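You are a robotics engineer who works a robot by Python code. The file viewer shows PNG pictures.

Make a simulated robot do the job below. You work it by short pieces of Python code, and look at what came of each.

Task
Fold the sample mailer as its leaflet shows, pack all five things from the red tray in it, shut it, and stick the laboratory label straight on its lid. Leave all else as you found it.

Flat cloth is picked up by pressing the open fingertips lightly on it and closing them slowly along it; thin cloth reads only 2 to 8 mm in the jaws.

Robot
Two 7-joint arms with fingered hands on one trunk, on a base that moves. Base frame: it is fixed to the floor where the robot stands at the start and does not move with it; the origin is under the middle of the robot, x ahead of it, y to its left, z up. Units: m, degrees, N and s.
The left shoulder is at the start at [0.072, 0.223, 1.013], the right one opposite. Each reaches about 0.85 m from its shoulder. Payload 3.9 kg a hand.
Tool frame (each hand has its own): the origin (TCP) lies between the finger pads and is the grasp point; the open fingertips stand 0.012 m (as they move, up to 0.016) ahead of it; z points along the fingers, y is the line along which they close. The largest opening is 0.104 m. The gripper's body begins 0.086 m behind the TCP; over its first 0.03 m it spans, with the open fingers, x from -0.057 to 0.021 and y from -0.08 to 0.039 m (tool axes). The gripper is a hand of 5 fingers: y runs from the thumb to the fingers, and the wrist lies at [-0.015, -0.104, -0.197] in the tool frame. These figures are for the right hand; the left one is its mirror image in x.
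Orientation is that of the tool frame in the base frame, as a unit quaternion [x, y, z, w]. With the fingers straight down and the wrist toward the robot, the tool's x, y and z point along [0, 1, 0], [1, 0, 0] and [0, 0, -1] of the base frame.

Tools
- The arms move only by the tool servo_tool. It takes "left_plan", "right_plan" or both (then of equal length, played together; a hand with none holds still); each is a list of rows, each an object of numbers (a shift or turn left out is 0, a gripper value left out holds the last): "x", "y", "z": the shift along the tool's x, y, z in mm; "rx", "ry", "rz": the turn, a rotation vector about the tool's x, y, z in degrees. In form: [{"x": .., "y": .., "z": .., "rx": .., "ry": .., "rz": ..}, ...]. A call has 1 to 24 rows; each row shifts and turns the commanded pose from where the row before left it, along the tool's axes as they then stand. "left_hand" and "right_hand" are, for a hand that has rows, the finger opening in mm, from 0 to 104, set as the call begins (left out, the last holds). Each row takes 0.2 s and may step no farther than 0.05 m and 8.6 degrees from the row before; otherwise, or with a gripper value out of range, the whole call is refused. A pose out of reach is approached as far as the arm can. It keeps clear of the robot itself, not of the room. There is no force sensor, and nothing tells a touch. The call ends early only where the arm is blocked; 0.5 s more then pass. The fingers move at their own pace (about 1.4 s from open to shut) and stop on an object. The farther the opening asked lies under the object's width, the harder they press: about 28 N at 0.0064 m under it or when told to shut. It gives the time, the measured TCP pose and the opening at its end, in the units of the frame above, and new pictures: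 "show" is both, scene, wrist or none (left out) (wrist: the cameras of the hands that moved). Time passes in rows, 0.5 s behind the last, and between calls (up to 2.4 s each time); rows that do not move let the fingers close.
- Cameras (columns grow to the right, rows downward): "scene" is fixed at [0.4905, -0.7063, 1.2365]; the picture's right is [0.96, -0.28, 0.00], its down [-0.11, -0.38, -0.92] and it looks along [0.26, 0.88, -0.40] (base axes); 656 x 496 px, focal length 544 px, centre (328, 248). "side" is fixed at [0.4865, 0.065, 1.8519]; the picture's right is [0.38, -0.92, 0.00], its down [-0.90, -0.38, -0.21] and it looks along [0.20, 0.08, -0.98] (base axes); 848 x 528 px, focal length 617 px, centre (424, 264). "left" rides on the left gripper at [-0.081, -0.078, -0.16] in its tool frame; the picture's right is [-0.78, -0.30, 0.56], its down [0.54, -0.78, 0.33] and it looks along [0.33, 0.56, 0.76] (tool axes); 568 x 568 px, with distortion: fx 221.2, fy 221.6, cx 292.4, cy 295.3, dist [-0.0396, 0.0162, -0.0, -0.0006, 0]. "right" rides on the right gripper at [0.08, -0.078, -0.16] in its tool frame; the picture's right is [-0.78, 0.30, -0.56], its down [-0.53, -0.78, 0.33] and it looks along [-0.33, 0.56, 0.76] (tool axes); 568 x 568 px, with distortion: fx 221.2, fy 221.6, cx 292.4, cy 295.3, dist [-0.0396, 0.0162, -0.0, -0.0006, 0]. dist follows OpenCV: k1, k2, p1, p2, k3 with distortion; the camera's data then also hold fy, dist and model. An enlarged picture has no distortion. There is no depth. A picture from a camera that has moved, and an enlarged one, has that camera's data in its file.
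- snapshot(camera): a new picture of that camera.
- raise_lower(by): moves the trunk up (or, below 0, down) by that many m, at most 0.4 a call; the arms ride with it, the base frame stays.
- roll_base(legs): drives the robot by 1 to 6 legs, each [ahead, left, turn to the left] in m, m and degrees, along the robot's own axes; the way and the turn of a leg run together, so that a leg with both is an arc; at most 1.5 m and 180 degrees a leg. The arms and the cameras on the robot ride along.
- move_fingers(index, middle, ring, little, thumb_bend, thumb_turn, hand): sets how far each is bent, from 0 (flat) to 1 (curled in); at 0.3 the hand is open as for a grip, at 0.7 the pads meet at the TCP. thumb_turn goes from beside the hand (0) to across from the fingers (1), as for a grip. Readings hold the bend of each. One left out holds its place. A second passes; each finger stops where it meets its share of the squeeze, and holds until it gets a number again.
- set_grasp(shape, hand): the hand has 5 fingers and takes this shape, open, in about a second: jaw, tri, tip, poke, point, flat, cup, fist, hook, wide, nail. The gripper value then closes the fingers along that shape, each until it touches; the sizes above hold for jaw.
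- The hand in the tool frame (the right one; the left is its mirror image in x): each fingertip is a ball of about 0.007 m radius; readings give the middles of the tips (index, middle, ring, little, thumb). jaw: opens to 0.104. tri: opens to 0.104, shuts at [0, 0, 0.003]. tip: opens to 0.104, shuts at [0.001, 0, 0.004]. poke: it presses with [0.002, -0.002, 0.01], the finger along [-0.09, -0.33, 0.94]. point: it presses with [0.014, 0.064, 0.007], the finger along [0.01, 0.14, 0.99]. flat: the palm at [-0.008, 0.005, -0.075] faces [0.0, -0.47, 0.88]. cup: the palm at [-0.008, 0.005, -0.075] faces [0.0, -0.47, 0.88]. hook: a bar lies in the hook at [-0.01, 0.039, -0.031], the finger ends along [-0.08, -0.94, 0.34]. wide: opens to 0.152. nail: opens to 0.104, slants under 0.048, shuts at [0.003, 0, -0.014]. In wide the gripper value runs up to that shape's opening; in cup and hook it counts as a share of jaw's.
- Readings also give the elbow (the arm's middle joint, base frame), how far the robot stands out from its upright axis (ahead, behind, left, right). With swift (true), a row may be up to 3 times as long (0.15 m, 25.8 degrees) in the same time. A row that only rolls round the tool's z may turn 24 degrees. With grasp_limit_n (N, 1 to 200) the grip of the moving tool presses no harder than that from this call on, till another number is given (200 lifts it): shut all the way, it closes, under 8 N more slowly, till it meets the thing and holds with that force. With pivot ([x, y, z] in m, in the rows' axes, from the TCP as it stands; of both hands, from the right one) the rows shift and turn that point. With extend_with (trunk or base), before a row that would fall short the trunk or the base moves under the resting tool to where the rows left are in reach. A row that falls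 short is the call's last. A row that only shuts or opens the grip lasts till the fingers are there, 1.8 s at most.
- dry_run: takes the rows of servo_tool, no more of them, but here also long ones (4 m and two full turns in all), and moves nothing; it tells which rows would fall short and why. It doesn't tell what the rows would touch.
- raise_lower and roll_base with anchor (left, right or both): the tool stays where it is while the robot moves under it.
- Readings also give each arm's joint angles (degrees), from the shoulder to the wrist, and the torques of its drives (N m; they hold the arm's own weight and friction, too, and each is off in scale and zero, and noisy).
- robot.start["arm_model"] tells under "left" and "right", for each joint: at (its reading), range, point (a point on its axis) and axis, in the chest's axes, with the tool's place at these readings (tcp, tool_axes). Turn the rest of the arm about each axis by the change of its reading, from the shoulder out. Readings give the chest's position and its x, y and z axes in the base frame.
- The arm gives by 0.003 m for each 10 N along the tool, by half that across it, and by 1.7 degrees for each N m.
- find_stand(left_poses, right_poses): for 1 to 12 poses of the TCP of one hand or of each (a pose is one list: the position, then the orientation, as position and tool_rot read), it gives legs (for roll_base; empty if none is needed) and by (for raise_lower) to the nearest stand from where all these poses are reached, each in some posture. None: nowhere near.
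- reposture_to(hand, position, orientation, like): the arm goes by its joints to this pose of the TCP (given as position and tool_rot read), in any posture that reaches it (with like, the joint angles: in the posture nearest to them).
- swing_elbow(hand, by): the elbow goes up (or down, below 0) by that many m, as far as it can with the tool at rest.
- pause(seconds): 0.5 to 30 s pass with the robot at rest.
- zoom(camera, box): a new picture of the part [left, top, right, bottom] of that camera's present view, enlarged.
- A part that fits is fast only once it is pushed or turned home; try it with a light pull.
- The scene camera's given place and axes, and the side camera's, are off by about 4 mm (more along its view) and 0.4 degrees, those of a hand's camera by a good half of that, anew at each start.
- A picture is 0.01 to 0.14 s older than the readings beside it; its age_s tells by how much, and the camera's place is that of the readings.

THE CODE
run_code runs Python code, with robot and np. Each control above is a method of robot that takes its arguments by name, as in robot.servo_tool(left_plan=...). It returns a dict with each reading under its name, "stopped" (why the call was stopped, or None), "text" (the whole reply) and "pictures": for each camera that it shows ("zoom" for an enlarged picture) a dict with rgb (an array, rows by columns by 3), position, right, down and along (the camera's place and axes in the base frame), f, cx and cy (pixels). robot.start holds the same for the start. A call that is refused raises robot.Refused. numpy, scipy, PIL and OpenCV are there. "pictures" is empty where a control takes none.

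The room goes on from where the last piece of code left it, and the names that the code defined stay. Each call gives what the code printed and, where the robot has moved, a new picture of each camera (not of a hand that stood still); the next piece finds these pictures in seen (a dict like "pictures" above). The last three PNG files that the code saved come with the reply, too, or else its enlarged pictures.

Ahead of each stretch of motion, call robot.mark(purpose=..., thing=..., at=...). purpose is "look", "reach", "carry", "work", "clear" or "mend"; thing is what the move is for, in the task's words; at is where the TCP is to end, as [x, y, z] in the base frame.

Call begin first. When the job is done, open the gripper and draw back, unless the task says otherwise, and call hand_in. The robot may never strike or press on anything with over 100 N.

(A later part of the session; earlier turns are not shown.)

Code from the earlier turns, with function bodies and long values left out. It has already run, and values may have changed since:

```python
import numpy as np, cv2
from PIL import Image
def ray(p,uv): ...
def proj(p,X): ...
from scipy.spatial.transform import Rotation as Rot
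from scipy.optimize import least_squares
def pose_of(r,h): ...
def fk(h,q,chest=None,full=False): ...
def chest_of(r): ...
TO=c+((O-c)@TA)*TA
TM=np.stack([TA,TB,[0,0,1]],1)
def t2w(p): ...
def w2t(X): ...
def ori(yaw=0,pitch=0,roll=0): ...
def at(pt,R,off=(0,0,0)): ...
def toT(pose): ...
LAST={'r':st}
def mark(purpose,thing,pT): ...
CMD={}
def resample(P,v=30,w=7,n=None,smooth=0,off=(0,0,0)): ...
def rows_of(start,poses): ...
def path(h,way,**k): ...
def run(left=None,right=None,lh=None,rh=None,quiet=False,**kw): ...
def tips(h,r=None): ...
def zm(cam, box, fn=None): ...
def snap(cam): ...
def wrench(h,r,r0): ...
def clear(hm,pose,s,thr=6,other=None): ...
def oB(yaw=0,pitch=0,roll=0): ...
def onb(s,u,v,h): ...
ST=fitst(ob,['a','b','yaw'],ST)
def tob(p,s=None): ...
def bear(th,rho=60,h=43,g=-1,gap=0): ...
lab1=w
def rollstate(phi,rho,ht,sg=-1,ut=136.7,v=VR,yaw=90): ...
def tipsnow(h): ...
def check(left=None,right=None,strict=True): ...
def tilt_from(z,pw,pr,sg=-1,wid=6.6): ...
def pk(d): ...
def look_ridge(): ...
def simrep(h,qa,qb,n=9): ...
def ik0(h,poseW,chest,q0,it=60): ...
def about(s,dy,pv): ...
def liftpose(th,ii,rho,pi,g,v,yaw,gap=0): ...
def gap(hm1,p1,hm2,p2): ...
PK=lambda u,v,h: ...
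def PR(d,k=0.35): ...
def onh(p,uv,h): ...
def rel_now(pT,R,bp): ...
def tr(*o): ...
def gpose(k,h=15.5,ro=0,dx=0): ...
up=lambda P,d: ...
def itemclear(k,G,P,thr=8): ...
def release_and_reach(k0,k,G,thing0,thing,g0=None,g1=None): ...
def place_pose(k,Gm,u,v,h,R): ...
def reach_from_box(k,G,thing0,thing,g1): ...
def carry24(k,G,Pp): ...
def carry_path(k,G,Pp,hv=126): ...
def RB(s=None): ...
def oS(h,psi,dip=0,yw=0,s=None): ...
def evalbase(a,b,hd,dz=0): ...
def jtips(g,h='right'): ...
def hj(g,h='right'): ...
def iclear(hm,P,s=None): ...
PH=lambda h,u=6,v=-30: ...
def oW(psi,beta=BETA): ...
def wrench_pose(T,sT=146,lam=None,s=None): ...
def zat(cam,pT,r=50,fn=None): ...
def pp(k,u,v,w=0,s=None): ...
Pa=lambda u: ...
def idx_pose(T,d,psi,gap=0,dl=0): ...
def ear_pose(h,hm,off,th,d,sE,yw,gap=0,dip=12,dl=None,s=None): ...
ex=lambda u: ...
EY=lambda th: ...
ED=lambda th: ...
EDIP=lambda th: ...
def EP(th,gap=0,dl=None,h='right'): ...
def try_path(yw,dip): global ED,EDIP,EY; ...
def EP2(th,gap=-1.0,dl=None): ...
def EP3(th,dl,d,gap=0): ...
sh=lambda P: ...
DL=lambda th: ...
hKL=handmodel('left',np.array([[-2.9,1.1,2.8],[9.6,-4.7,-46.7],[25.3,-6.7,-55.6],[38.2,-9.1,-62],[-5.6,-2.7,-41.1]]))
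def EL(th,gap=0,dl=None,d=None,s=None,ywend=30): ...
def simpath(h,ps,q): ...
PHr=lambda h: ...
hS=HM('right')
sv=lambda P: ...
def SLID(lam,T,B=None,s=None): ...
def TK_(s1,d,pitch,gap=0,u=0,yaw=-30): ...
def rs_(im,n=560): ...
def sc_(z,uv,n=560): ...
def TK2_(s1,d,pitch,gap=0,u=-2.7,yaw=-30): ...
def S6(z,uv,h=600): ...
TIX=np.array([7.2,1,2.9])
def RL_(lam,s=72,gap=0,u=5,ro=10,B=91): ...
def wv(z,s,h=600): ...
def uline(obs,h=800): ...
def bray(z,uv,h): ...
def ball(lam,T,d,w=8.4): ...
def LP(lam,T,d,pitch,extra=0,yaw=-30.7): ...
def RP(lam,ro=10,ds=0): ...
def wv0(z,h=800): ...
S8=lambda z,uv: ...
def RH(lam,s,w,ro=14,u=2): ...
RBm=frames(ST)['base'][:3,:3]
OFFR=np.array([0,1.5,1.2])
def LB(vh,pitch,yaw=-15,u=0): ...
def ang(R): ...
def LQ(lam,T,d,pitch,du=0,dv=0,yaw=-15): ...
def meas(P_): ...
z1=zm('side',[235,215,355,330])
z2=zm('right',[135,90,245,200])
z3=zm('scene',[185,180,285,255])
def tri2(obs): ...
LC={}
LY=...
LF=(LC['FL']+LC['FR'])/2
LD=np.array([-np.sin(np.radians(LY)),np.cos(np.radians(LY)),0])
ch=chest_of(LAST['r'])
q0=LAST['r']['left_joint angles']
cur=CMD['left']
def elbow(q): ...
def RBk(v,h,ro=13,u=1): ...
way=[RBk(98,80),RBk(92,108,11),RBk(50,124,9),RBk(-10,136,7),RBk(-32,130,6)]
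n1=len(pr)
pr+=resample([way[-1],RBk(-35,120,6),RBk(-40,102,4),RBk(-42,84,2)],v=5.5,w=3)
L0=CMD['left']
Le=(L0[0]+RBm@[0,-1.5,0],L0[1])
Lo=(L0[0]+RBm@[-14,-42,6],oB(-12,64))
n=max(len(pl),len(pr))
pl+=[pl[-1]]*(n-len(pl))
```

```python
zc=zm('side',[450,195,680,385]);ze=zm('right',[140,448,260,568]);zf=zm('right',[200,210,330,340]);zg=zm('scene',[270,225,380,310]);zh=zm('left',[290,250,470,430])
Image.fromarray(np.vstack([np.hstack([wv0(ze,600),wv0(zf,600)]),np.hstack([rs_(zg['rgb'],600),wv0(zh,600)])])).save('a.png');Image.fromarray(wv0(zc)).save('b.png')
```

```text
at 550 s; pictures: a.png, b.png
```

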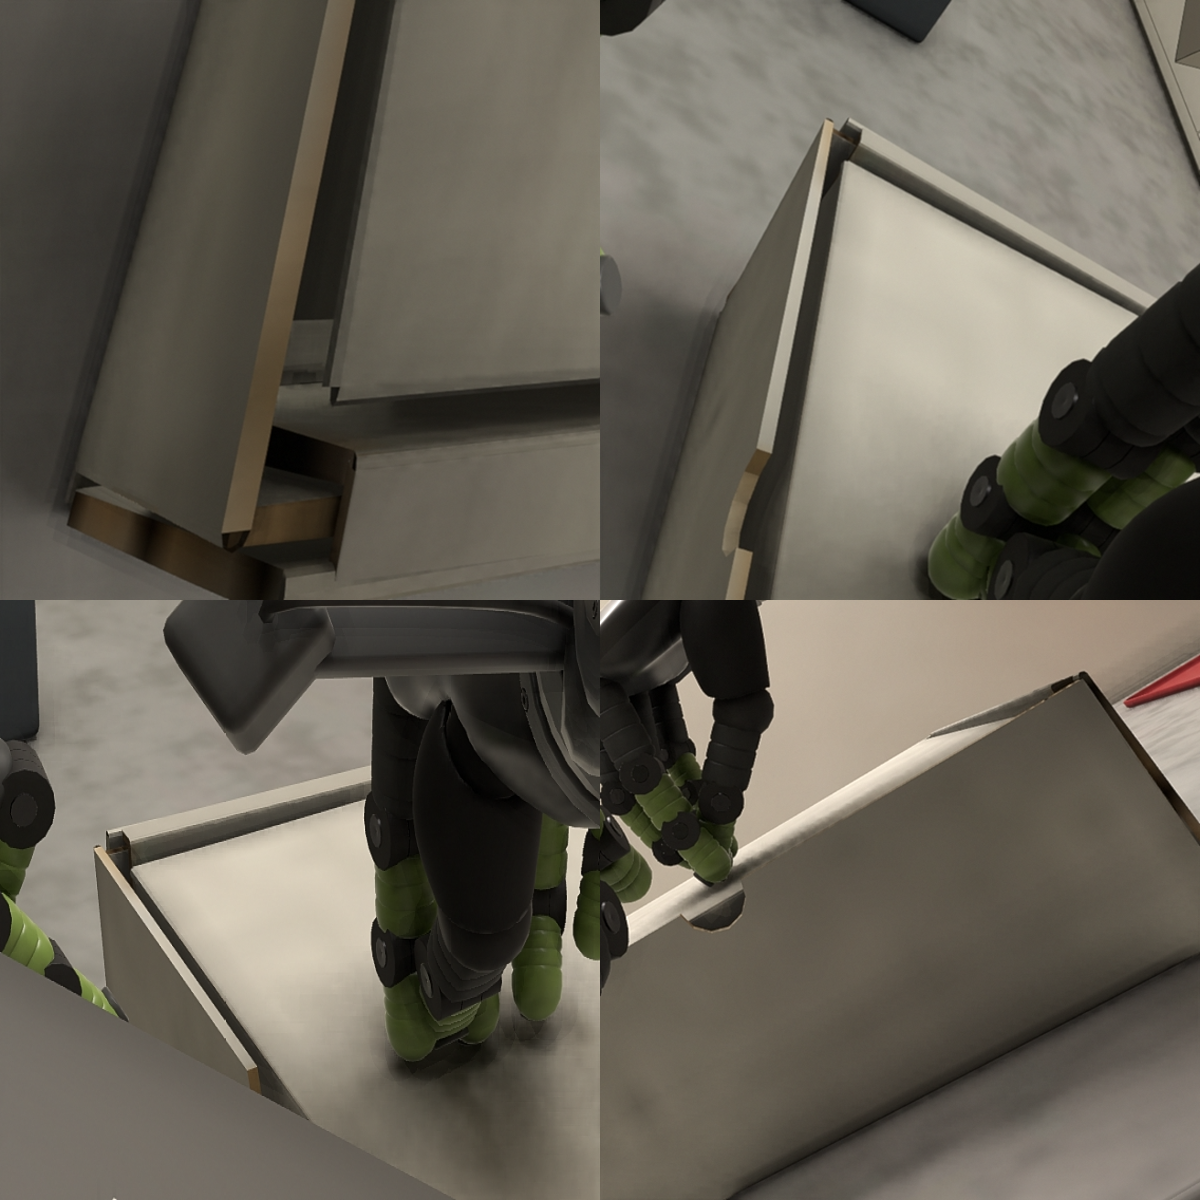

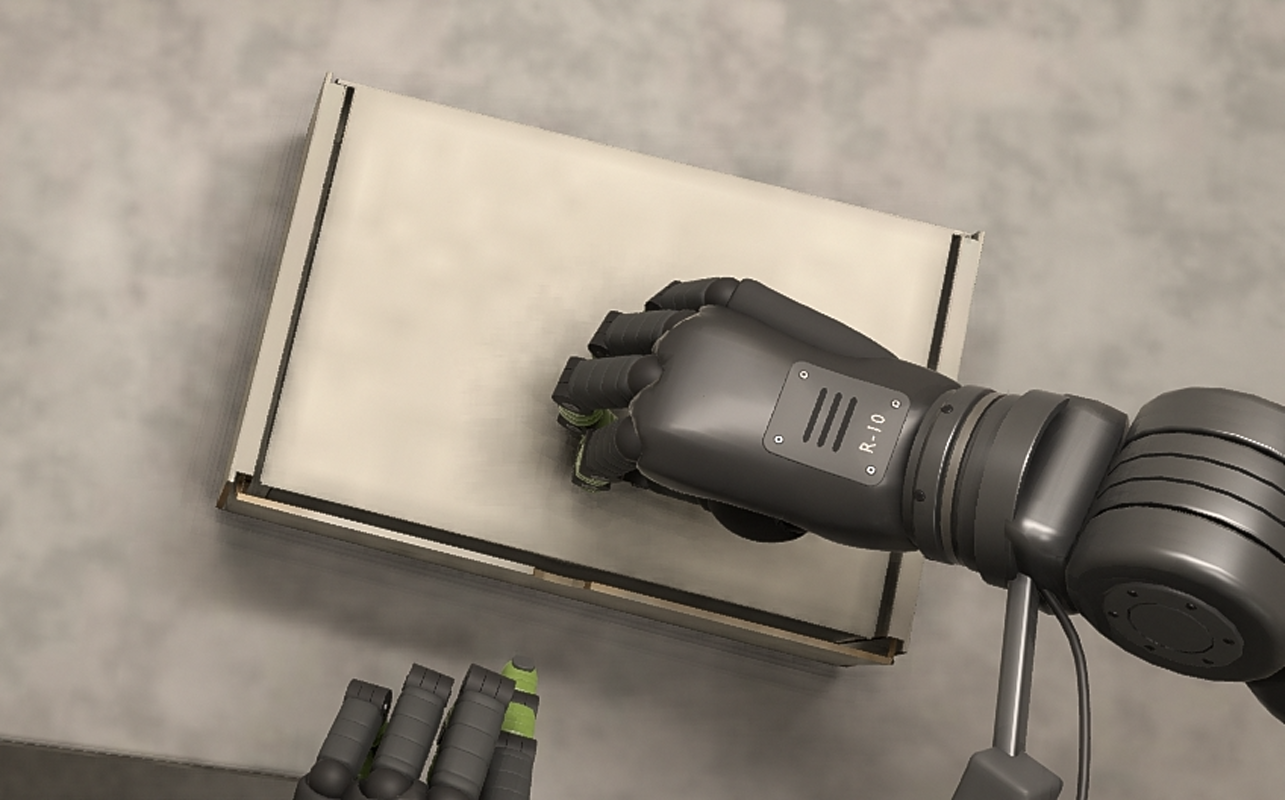

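```python
r=robot.set_grasp(shape='tri',hand='left');LAST['r']=r
print(r['stopped'],r['left_opening'],r['left_bend']);print(np.round(np.array(r['left_fingertips'])*1000,1))
ch=chest_of(r);q0=r['left_joint angles'];cur=CMD['left']
GR=ori(LY-8,82);G=at(LF+LD*11.5+[0,2.5,0],GR,(0,0,3.5));Pre=(G[0]-LD*38,GR)
way=[(np.array([-170,12,96.]),ori(-16,70)),(np.array([-380,12,82.]),ori(-11,80)),Pre]
pl=path('left',way,v=32,w=5);o,m=simpath('left',pl,q0);print(len(pl),np.round(o[::3]),m)
print(robot.dry_run(left_plan=rows_of(CMD['left'],pl))['text'][:400])
```

```text
None 0.0931 [0.33, 0.36, 0.95, 0.96, 0.35, 0.98]
[[ -6.3  53.6   4.2]
 [  9.1  50.9   3.9]
 [ 25.3  -6.7 -55.6]
 [ 36.9  -8.2 -60.4]
 [  0.2 -56.1   1.8]]
13 [[-13.  13. -21. 120. -47.   4.  54.]
 [-20.  12.  -3. 117. -41.  22.  54.]
 [-17.  13.  10. 108. -33.  36.  55.]
 [-11.  17.  19.  93. -27.  48.  55.]
 [ -1.  24.  22.  73. -23.  59.  56.]] 24.15032628061782
every row is in reach
left fingertips at the last pose, as now bent (base frame): [[0.502, 0.313, 0.935], [0.501, 0.331, 0.935], [0.432, 0.34, 0.878], [0.425, 0.351, 0.878], [0.484, 0.32, 0.818]]
at 553 s; pictures: scene, left, side
```

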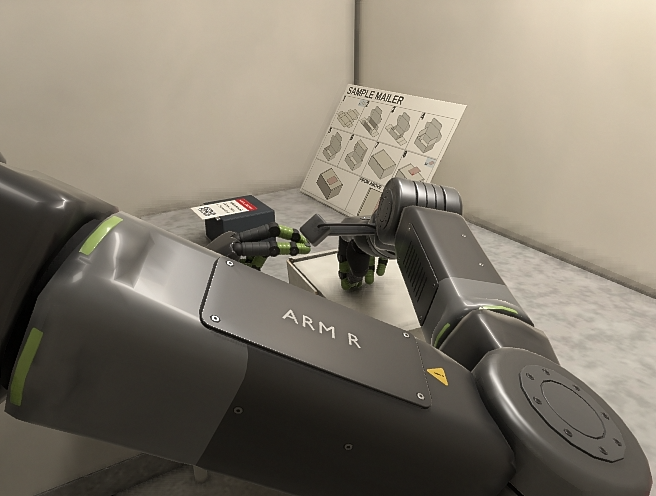

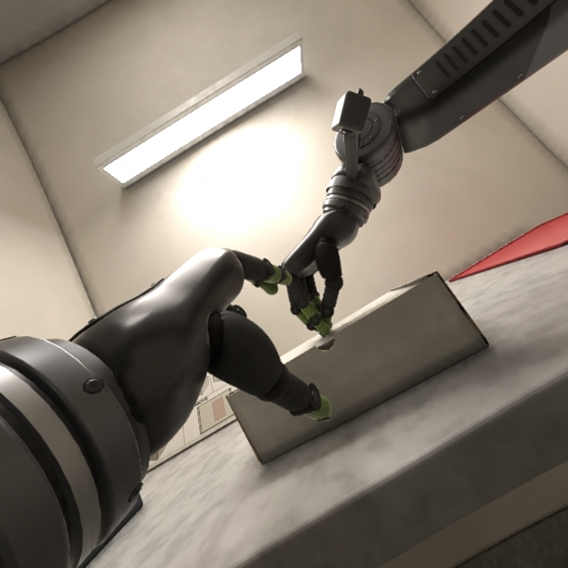

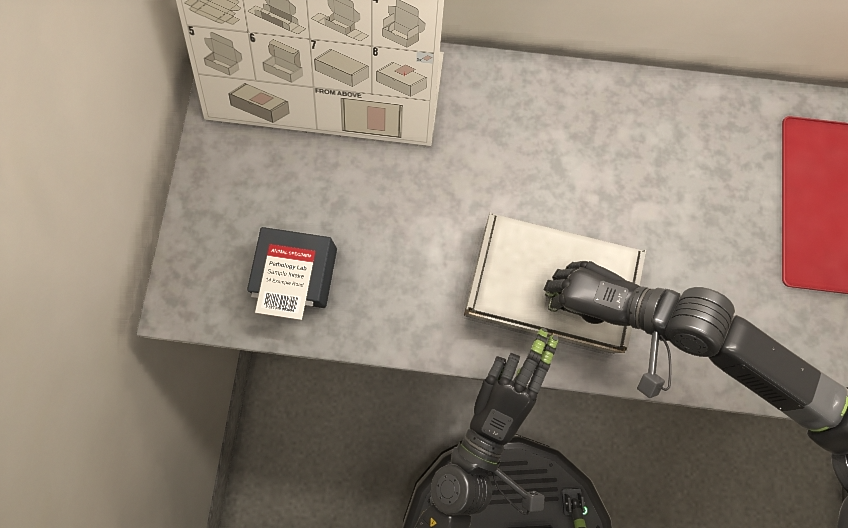

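```python
pr=path('right',[RBk(-42,92,2),RBk(-40,112,2)],v=4,w=3)
check(left=pl,right=pr)
mark('reach','laboratory label on its dispenser',G[0])
r=run(left=pl,right=pr,lh=24);print(np.round(np.array(r['left_fingertips'])*1000,1))
```

```text
t 559.7 stopped: None
left [-470.7   28.4   73.9] [-9.8 81.9 -0.2]  meas-cmd [ 1.6 -0.2 -0.1] rot [-0.1 -0.2 -0.2] fk-meas [-0.5 -2.6  1.6] open 0.0231 
   q [-1.8, 24.5, 21.4, 75.0, -22.4, 57.9, 56.0] tq [6.08, 8.16, 3.46, 6.08, 0.66, 0.43, 0.04] elbow [-340. -409.   65.]
right [-38.2 131.5 113.6] [72.8 17.8  2.1]  meas-cmd [-1.9 -2.1 -1.8] rot [-0.2 -0.2 -0.2] fk-meas [ 0.5 -3.1  1.7] open 0.0 
   q [60.5, 38.2, -62.7, 100.4, 78.1, -45.8, -11.5] tq [16.61, 2.04, 5.03, 2.36, 0.32, 1.07, -0.13] elbow [385. -44. 224.]
[[ -7.4  19.7   3.6]
 [  9.2  18.7   3.9]
 [ 25.   -6.5 -55.6]
 [ 36.5  -7.9 -61.6]
 [  0.6 -20.1   4.1]]
at 560 s; pictures: scene, right, left, side
```

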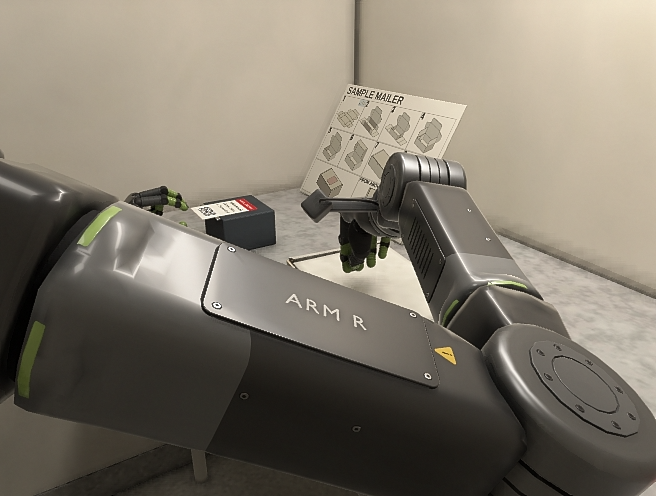

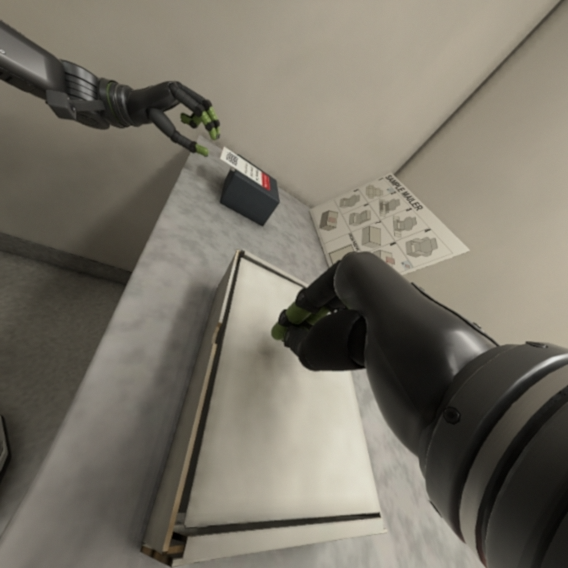

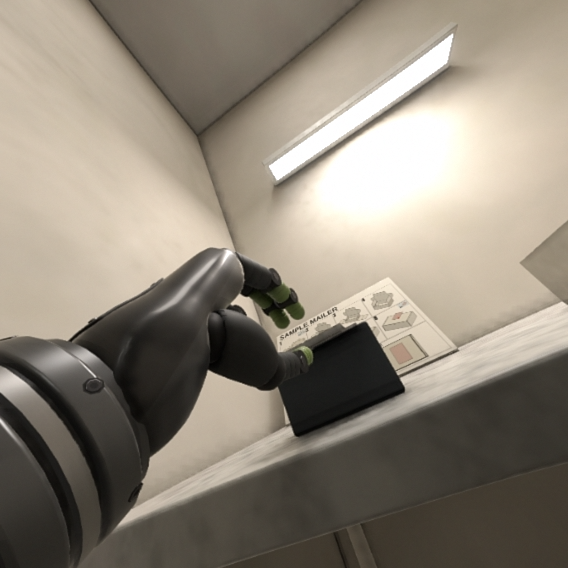

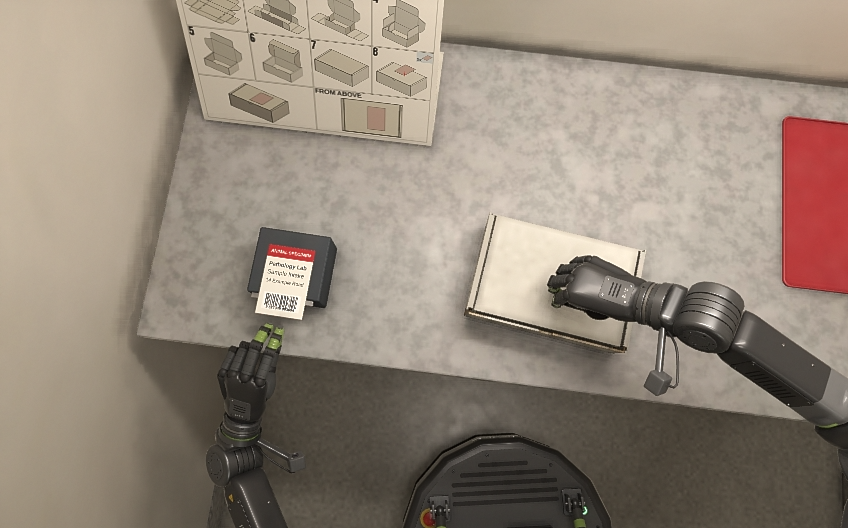

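```python
tp=tips('left')[[0,1,4]];print(np.round(tp,1))
def dots(z,pts,h=600):
    im=wv0(z,h).copy();k=h/z['rgb'].shape[0]
    for u,v in proj(z,TO+np.array(pts)@TM.T/1000)*k-.5: cv2.circle(im,(int(round(u)),int(round(v))),3,(0,0,255),-1)
    return im
pts=list(tp)+[LC[k] for k in('FL','FR','BL','BR','barF')]
za=zm('left',[255,280,365,390]);zb=zm('right',[170,100,280,210]);zc=zm('side',[225,275,325,365]);zd=zm('scene',[150,175,240,245])
Image.fromarray(np.hstack([dots(za,pts,700),dots(zb,pts,700)])).save('a.png');Image.fromarray(np.hstack([dots(zc,pts,520),dots(zd,pts,520)])).save('b.png')
```

```text
[[-462.4   33.4   92.9]
 [-478.7   36.4   91.8]
 [-471.    29.7   53.4]]
at 563 s; pictures: a.png, b.png
```

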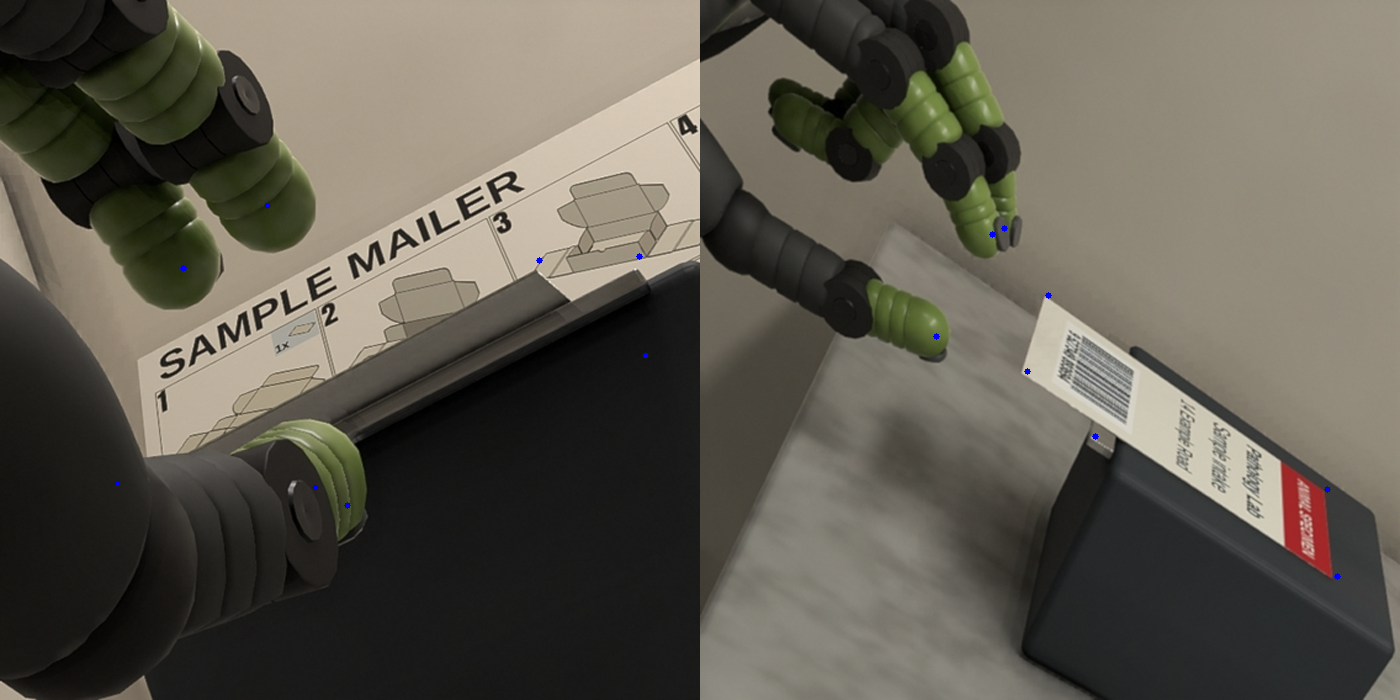

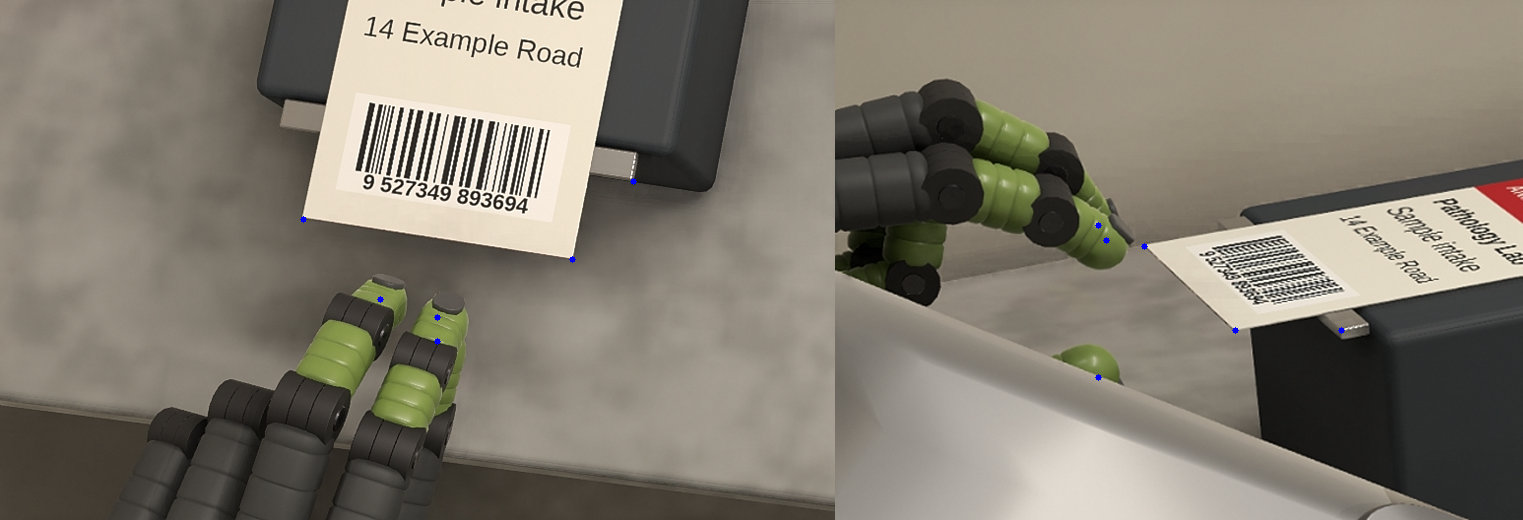

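```python
G=(CMD['left'][0]+LD*35.5+[-1.0,0,-0.9],CMD['left'][1])
pl=path('left',[G],v=9,w=3);check(left=pl)
mark('reach','laboratory label on its dispenser',G[0])
r=run(left=pl,quiet=True)
r=run(left=[G]*4,lh=0,grasp_limit_n=12);print(np.round(np.array(r['left_fingertips'])*1000,1),np.round(tips('left')[[0,1,4]],1))
zb=zm('right',[180,105,290,215]);zd=zm('scene',[170,175,260,245]);Image.fromarray(np.hstack([wv0(zb,600),wv0(zd,600)])).save('a.png')
```

```text
t 569.2 stopped: None
left [-471.2   63.8   74. ] [-9.8 82.1 -0.2]  meas-cmd [ 1.1 -0.3  0.9] rot [ 0.1 -0.3 -0.2] fk-meas [-0.1 -2.   1.3] open 0.0001 
   q [4.6, 24.6, 18.2, 69.6, -23.3, 57.5, 54.9] tq [7.61, 7.94, 2.99, 5.87, 0.56, 0.42, 0.04] elbow [-345. -382.   67.]
[[ -8.8   4.4   3.2]
 [  9.4   6.    2.7]
 [ 25.4  -6.9 -62.2]
 [ 36.5  -7.  -68.2]
 [ -0.3  -5.4   2.7]] [[-461.9   66.1   78. ]
 [-479.9   68.9   79.5]
 [-470.5   65.7   68.3]]
at 570 s; pictures: scene, left, side, a.png
```

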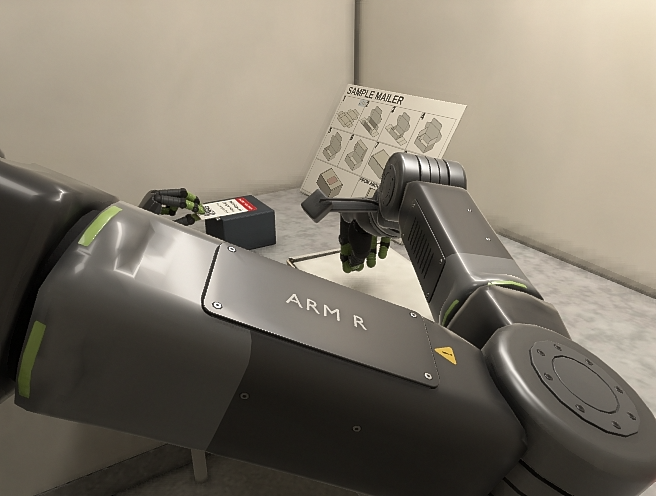

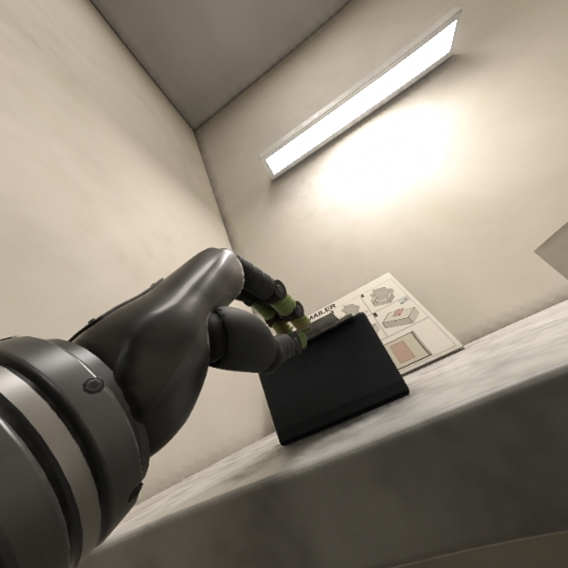

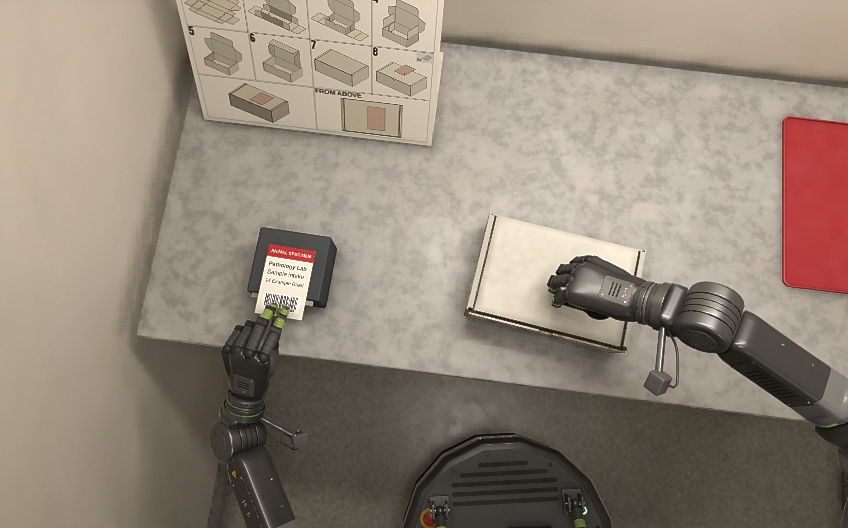

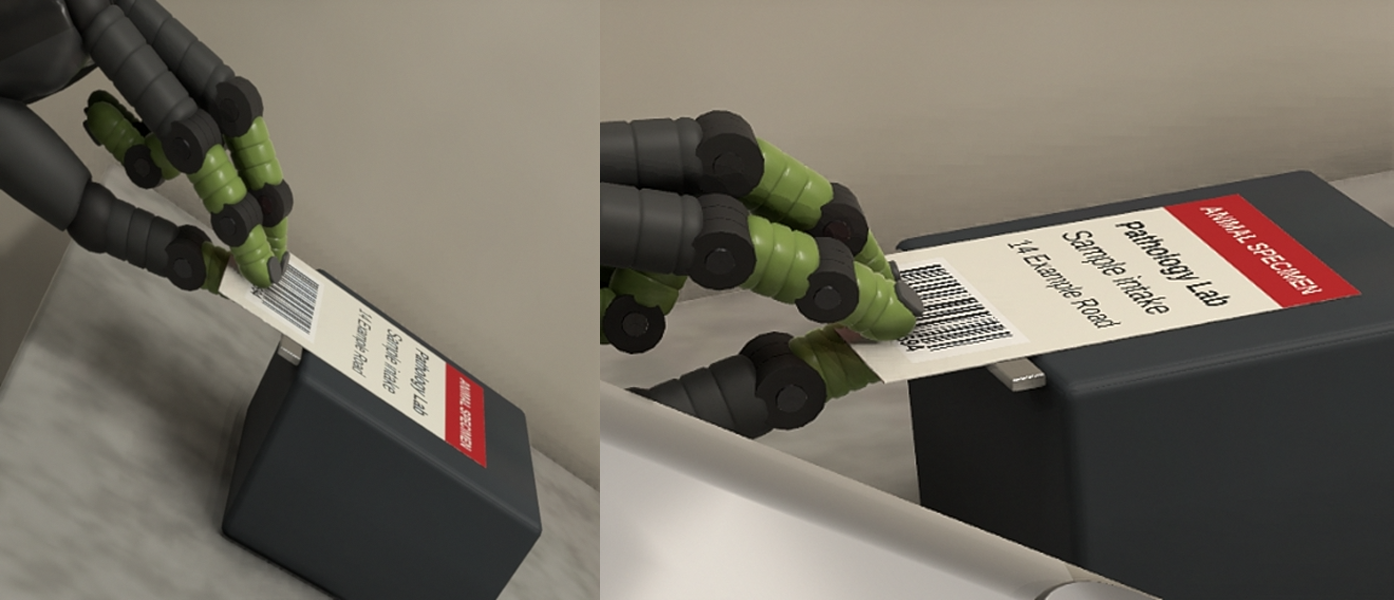

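```python
U1=(G[0]-LD*12+[0,0,9],G[1]);U2=(G[0]-LD*26+[12,0,48],G[1])
pl=path('left',[U1],v=4,w=3)+resample([U1,U2],v=9,w=3);check(left=pl)
mark('carry','laboratory label: off the dispenser to the lid',onb(ST,20,-47,105));r01=LAST['r']
r=run(left=pl);print(np.round(np.array(r['left_fingertips'])*1000,1)[[0,1,4]],wrench('left',r,r01))
zb=zm('right',[180,85,300,205]);zd=zm('scene',[160,150,280,240]);zc=zm('side',[220,215,350,345]);za=zm('left',[255,260,405,410])
Image.fromarray(np.hstack([wv0(zb,600),wv0(zd,600)])).save('a.png');Image.fromarray(np.hstack([wv0(zc,600),wv0(za,600)])).save('b.png')
```

```text
t 574.3 stopped: None
left [-460.8   36.7  121.2] [-9.7 82.1 -0.2]  meas-cmd [ 0.2 -1.5  0.1] rot [ 0.  -0.2 -0.1] fk-meas [ 0.4 -2.2  2.6] open 0.0001 
   q [-3.4, 25.5, 21.7, 85.5, -23.6, 49.2, 60.5] tq [5.94, 8.55, 3.84, 6.07, 0.69, 0.37, 0.08] elbow [-345. -422.   69.]
[[-8.9  4.2  3.8]
 [ 9.4  6.   2.7]
 [ 0.5 -6.2  3.5]] [-0.5 -6.1 -0. ]
at 576 s; pictures: scene, left, side, a.png, b.png
```

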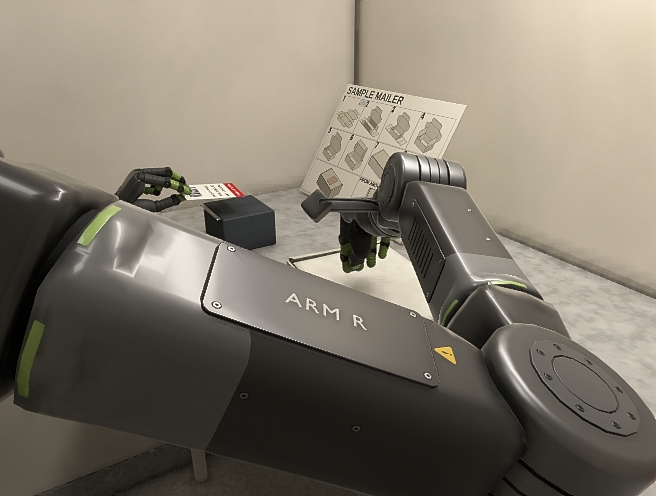

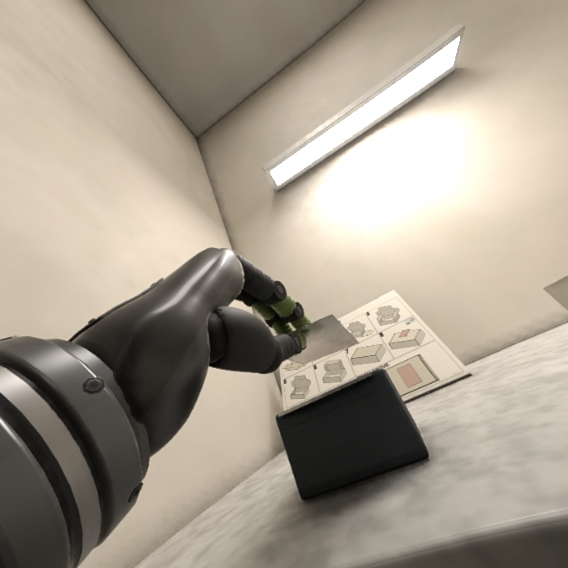

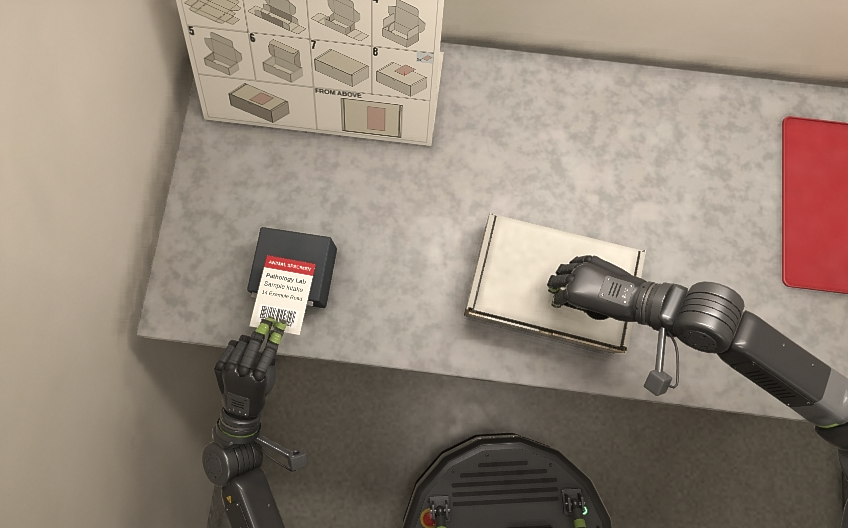

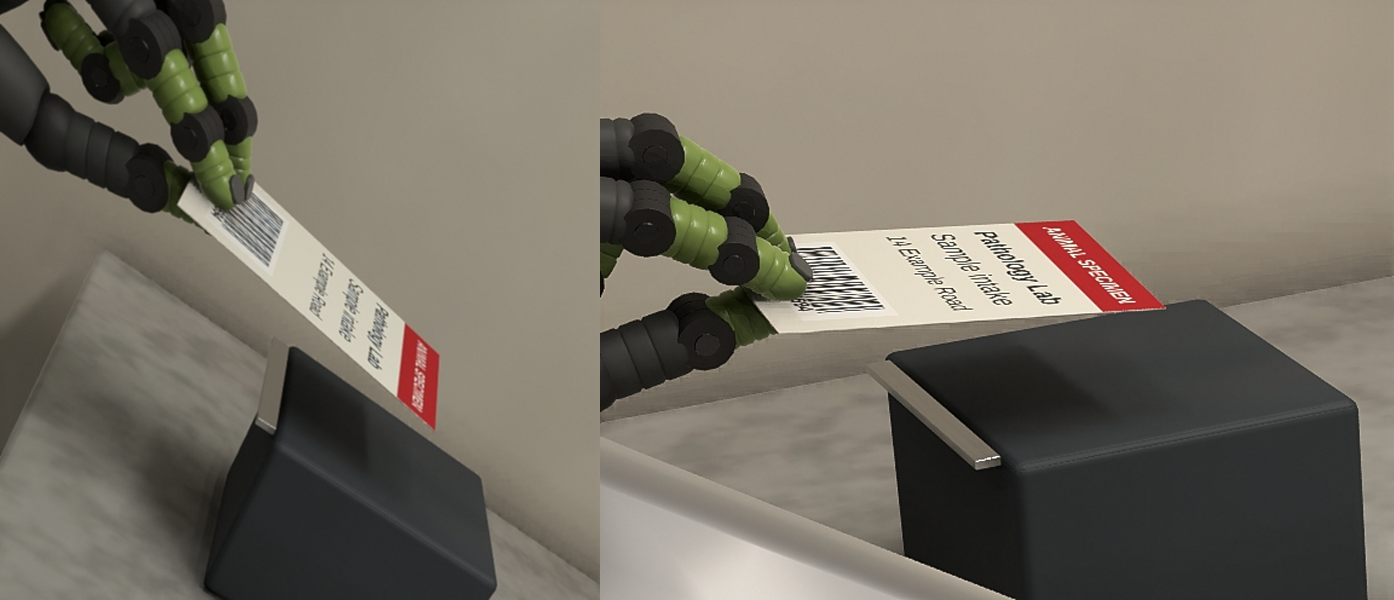

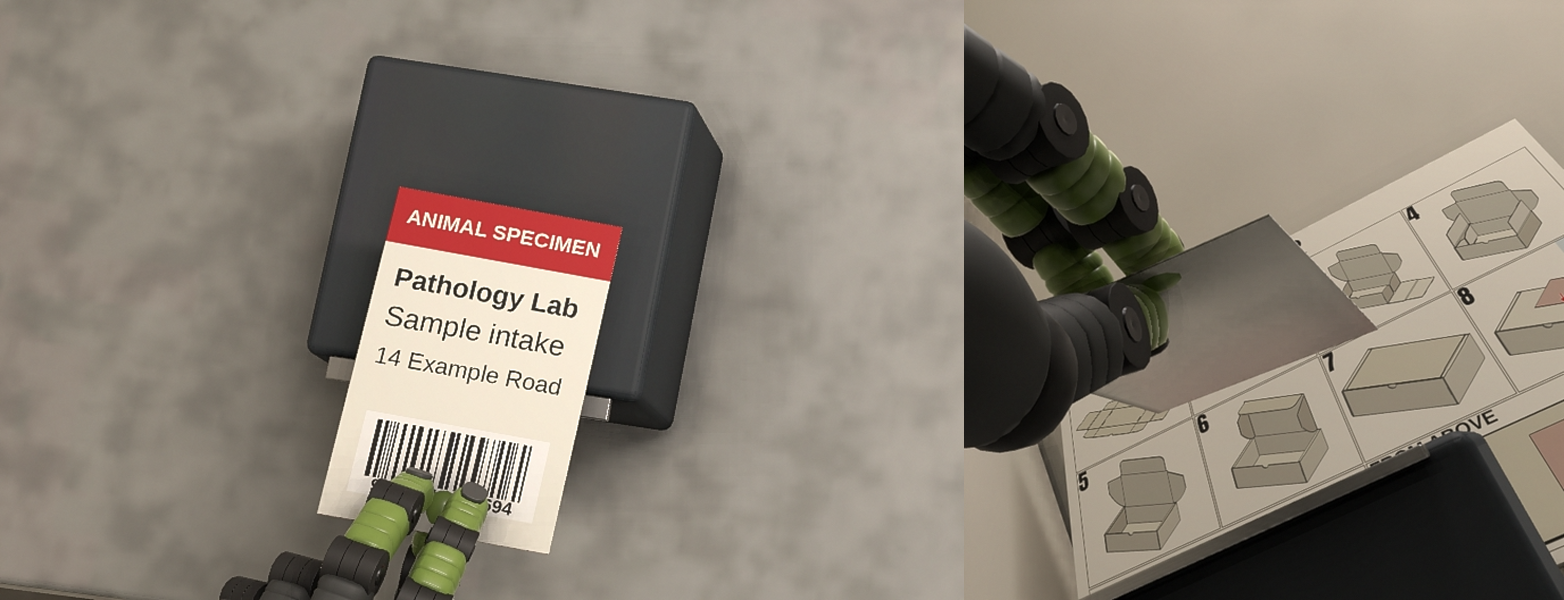

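```python
LW,LH_=75.8,113.7
LP_={'FL':(-LW/2,-LH_/2),'FR':(LW/2,-LH_/2),'BL':(-LW/2,LH_/2),'BR':(LW/2,LH_/2)}
def fitlab(obs,x0):
    def rs(x):
        R=Rot.from_euler('ZXY',x[3:],degrees=True).as_matrix();o=[]
        for z,uv,h,k in obs:
            X=t2w(x[:3]+R@np.array(LP_[k]+(0,)));kk=z['rgb'].shape[0]/h;D=np.linalg.norm(X-z['position'])
            o+=list((proj(z,X)[0]-np.array(uv)*kk)*D/z['f']*1000)
        return np.array(o)
    so=least_squares(rs,x0,loss='soft_l1',f_scale=1.);print('label',np.round(so.x,1),'res',np.round(np.linalg.norm(rs(so.x).reshape(-1,2),axis=1),1))
    return so.x[:3],Rot.from_euler('ZXY',so.x[3:],degrees=True).as_matrix()
obs=[(zb,(177,203),600,'FR'),(zb,(436,430),600,'BR'),(zb,(440,342),600,'BL'),(zd,(179,334),600,'FR'),(zd,(565,307),600,'BR'),(zd,(474,220),600,'BL'),
(zc,(400,187),600,'BL'),(zc,(622,227),600,'BR'),(zc,(549,553),600,'FR'),(zc,(318,514),600,'FL'),(za,(305,215),600,'FR'),(za,(414,327),600,'BR'),(za,(197,413),600,'BL')]
lp,lR=fitlab(obs,[-460,85,112,-3,-9,0])
pm,Rm=toT(pose_of(LAST['r'],'left'));LT=(Rm.T@(lp-pm),Rm.T@lR);print(np.round(LT[0],1),np.round(LT[1],3))
print('tips in label frame',np.round((tips('left')[[0,1,4]]-lp)@lR,1))
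zc2=zm('side',[450,195,680,385]);zb2=snap('right');zd2=zm('scene',[275,225,435,345])
Image.fromarray(wv0(zc2)).save('b.png');Image.fromarray(np.hstack([wv0(zb2),wv0(zd2)])).save('a.png')
```

```text
label [-458.9   84.8  117.2   -1.9   -5.9    5.4] res [2.  0.7 6.9 0.4 0.9 0.6 0.8 1.1 1.3 0.7 0.7 0.8 1.9]
[ 6.3  2.6 47.9] [[-0.987  0.135 -0.082]
 [-0.078  0.035  0.996]
 [ 0.137  0.99  -0.024]]
tips in label frame [[  8.8 -45.7   3.9]
 [ -9.6 -44.2   4.2]
 [  0.3 -45.   -7.3]]
at 578 s; pictures: b.png, a.png
```

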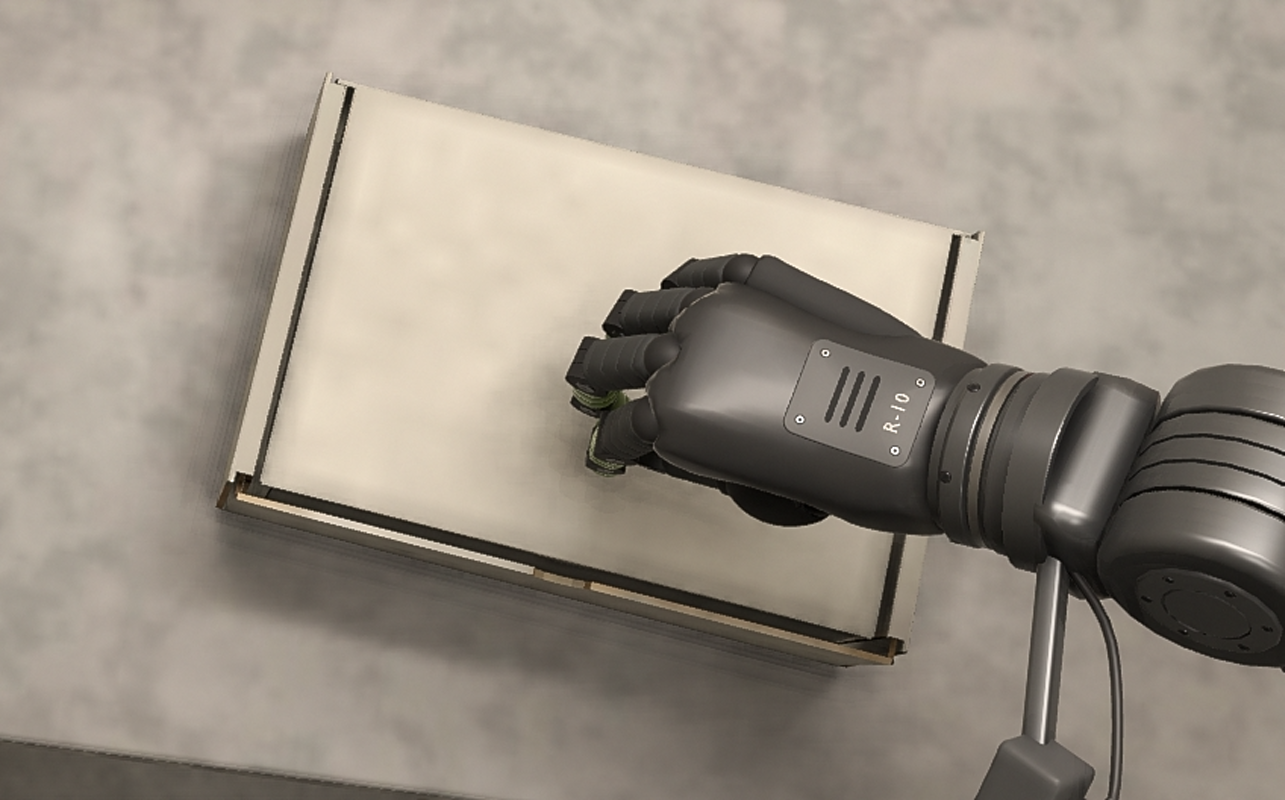

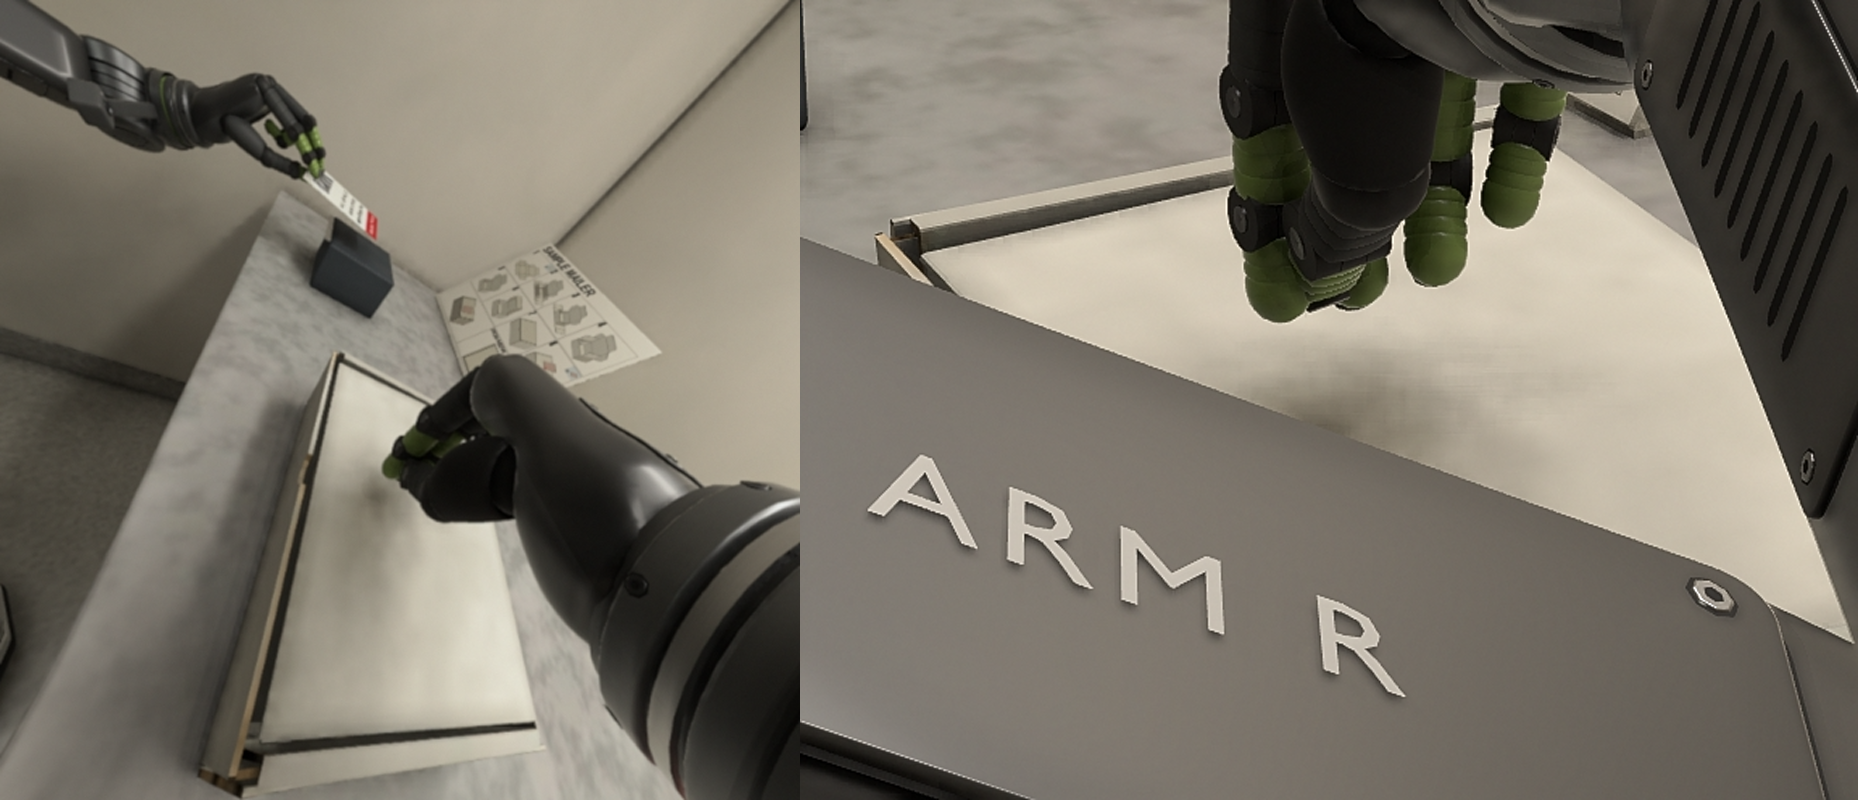

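```python
zl=zm('side',[300,85,440,150]);zl2=zm('side',[355,35,450,105]);zl3=zm('side',[200,70,320,140])
Image.fromarray(wv0(zl,800)).save('a.png');Image.fromarray(np.hstack([wv0(zl2,520),wv0(zl3,520)])).save('b.png')
```

```text
at 581 s; pictures: a.png, b.png
```

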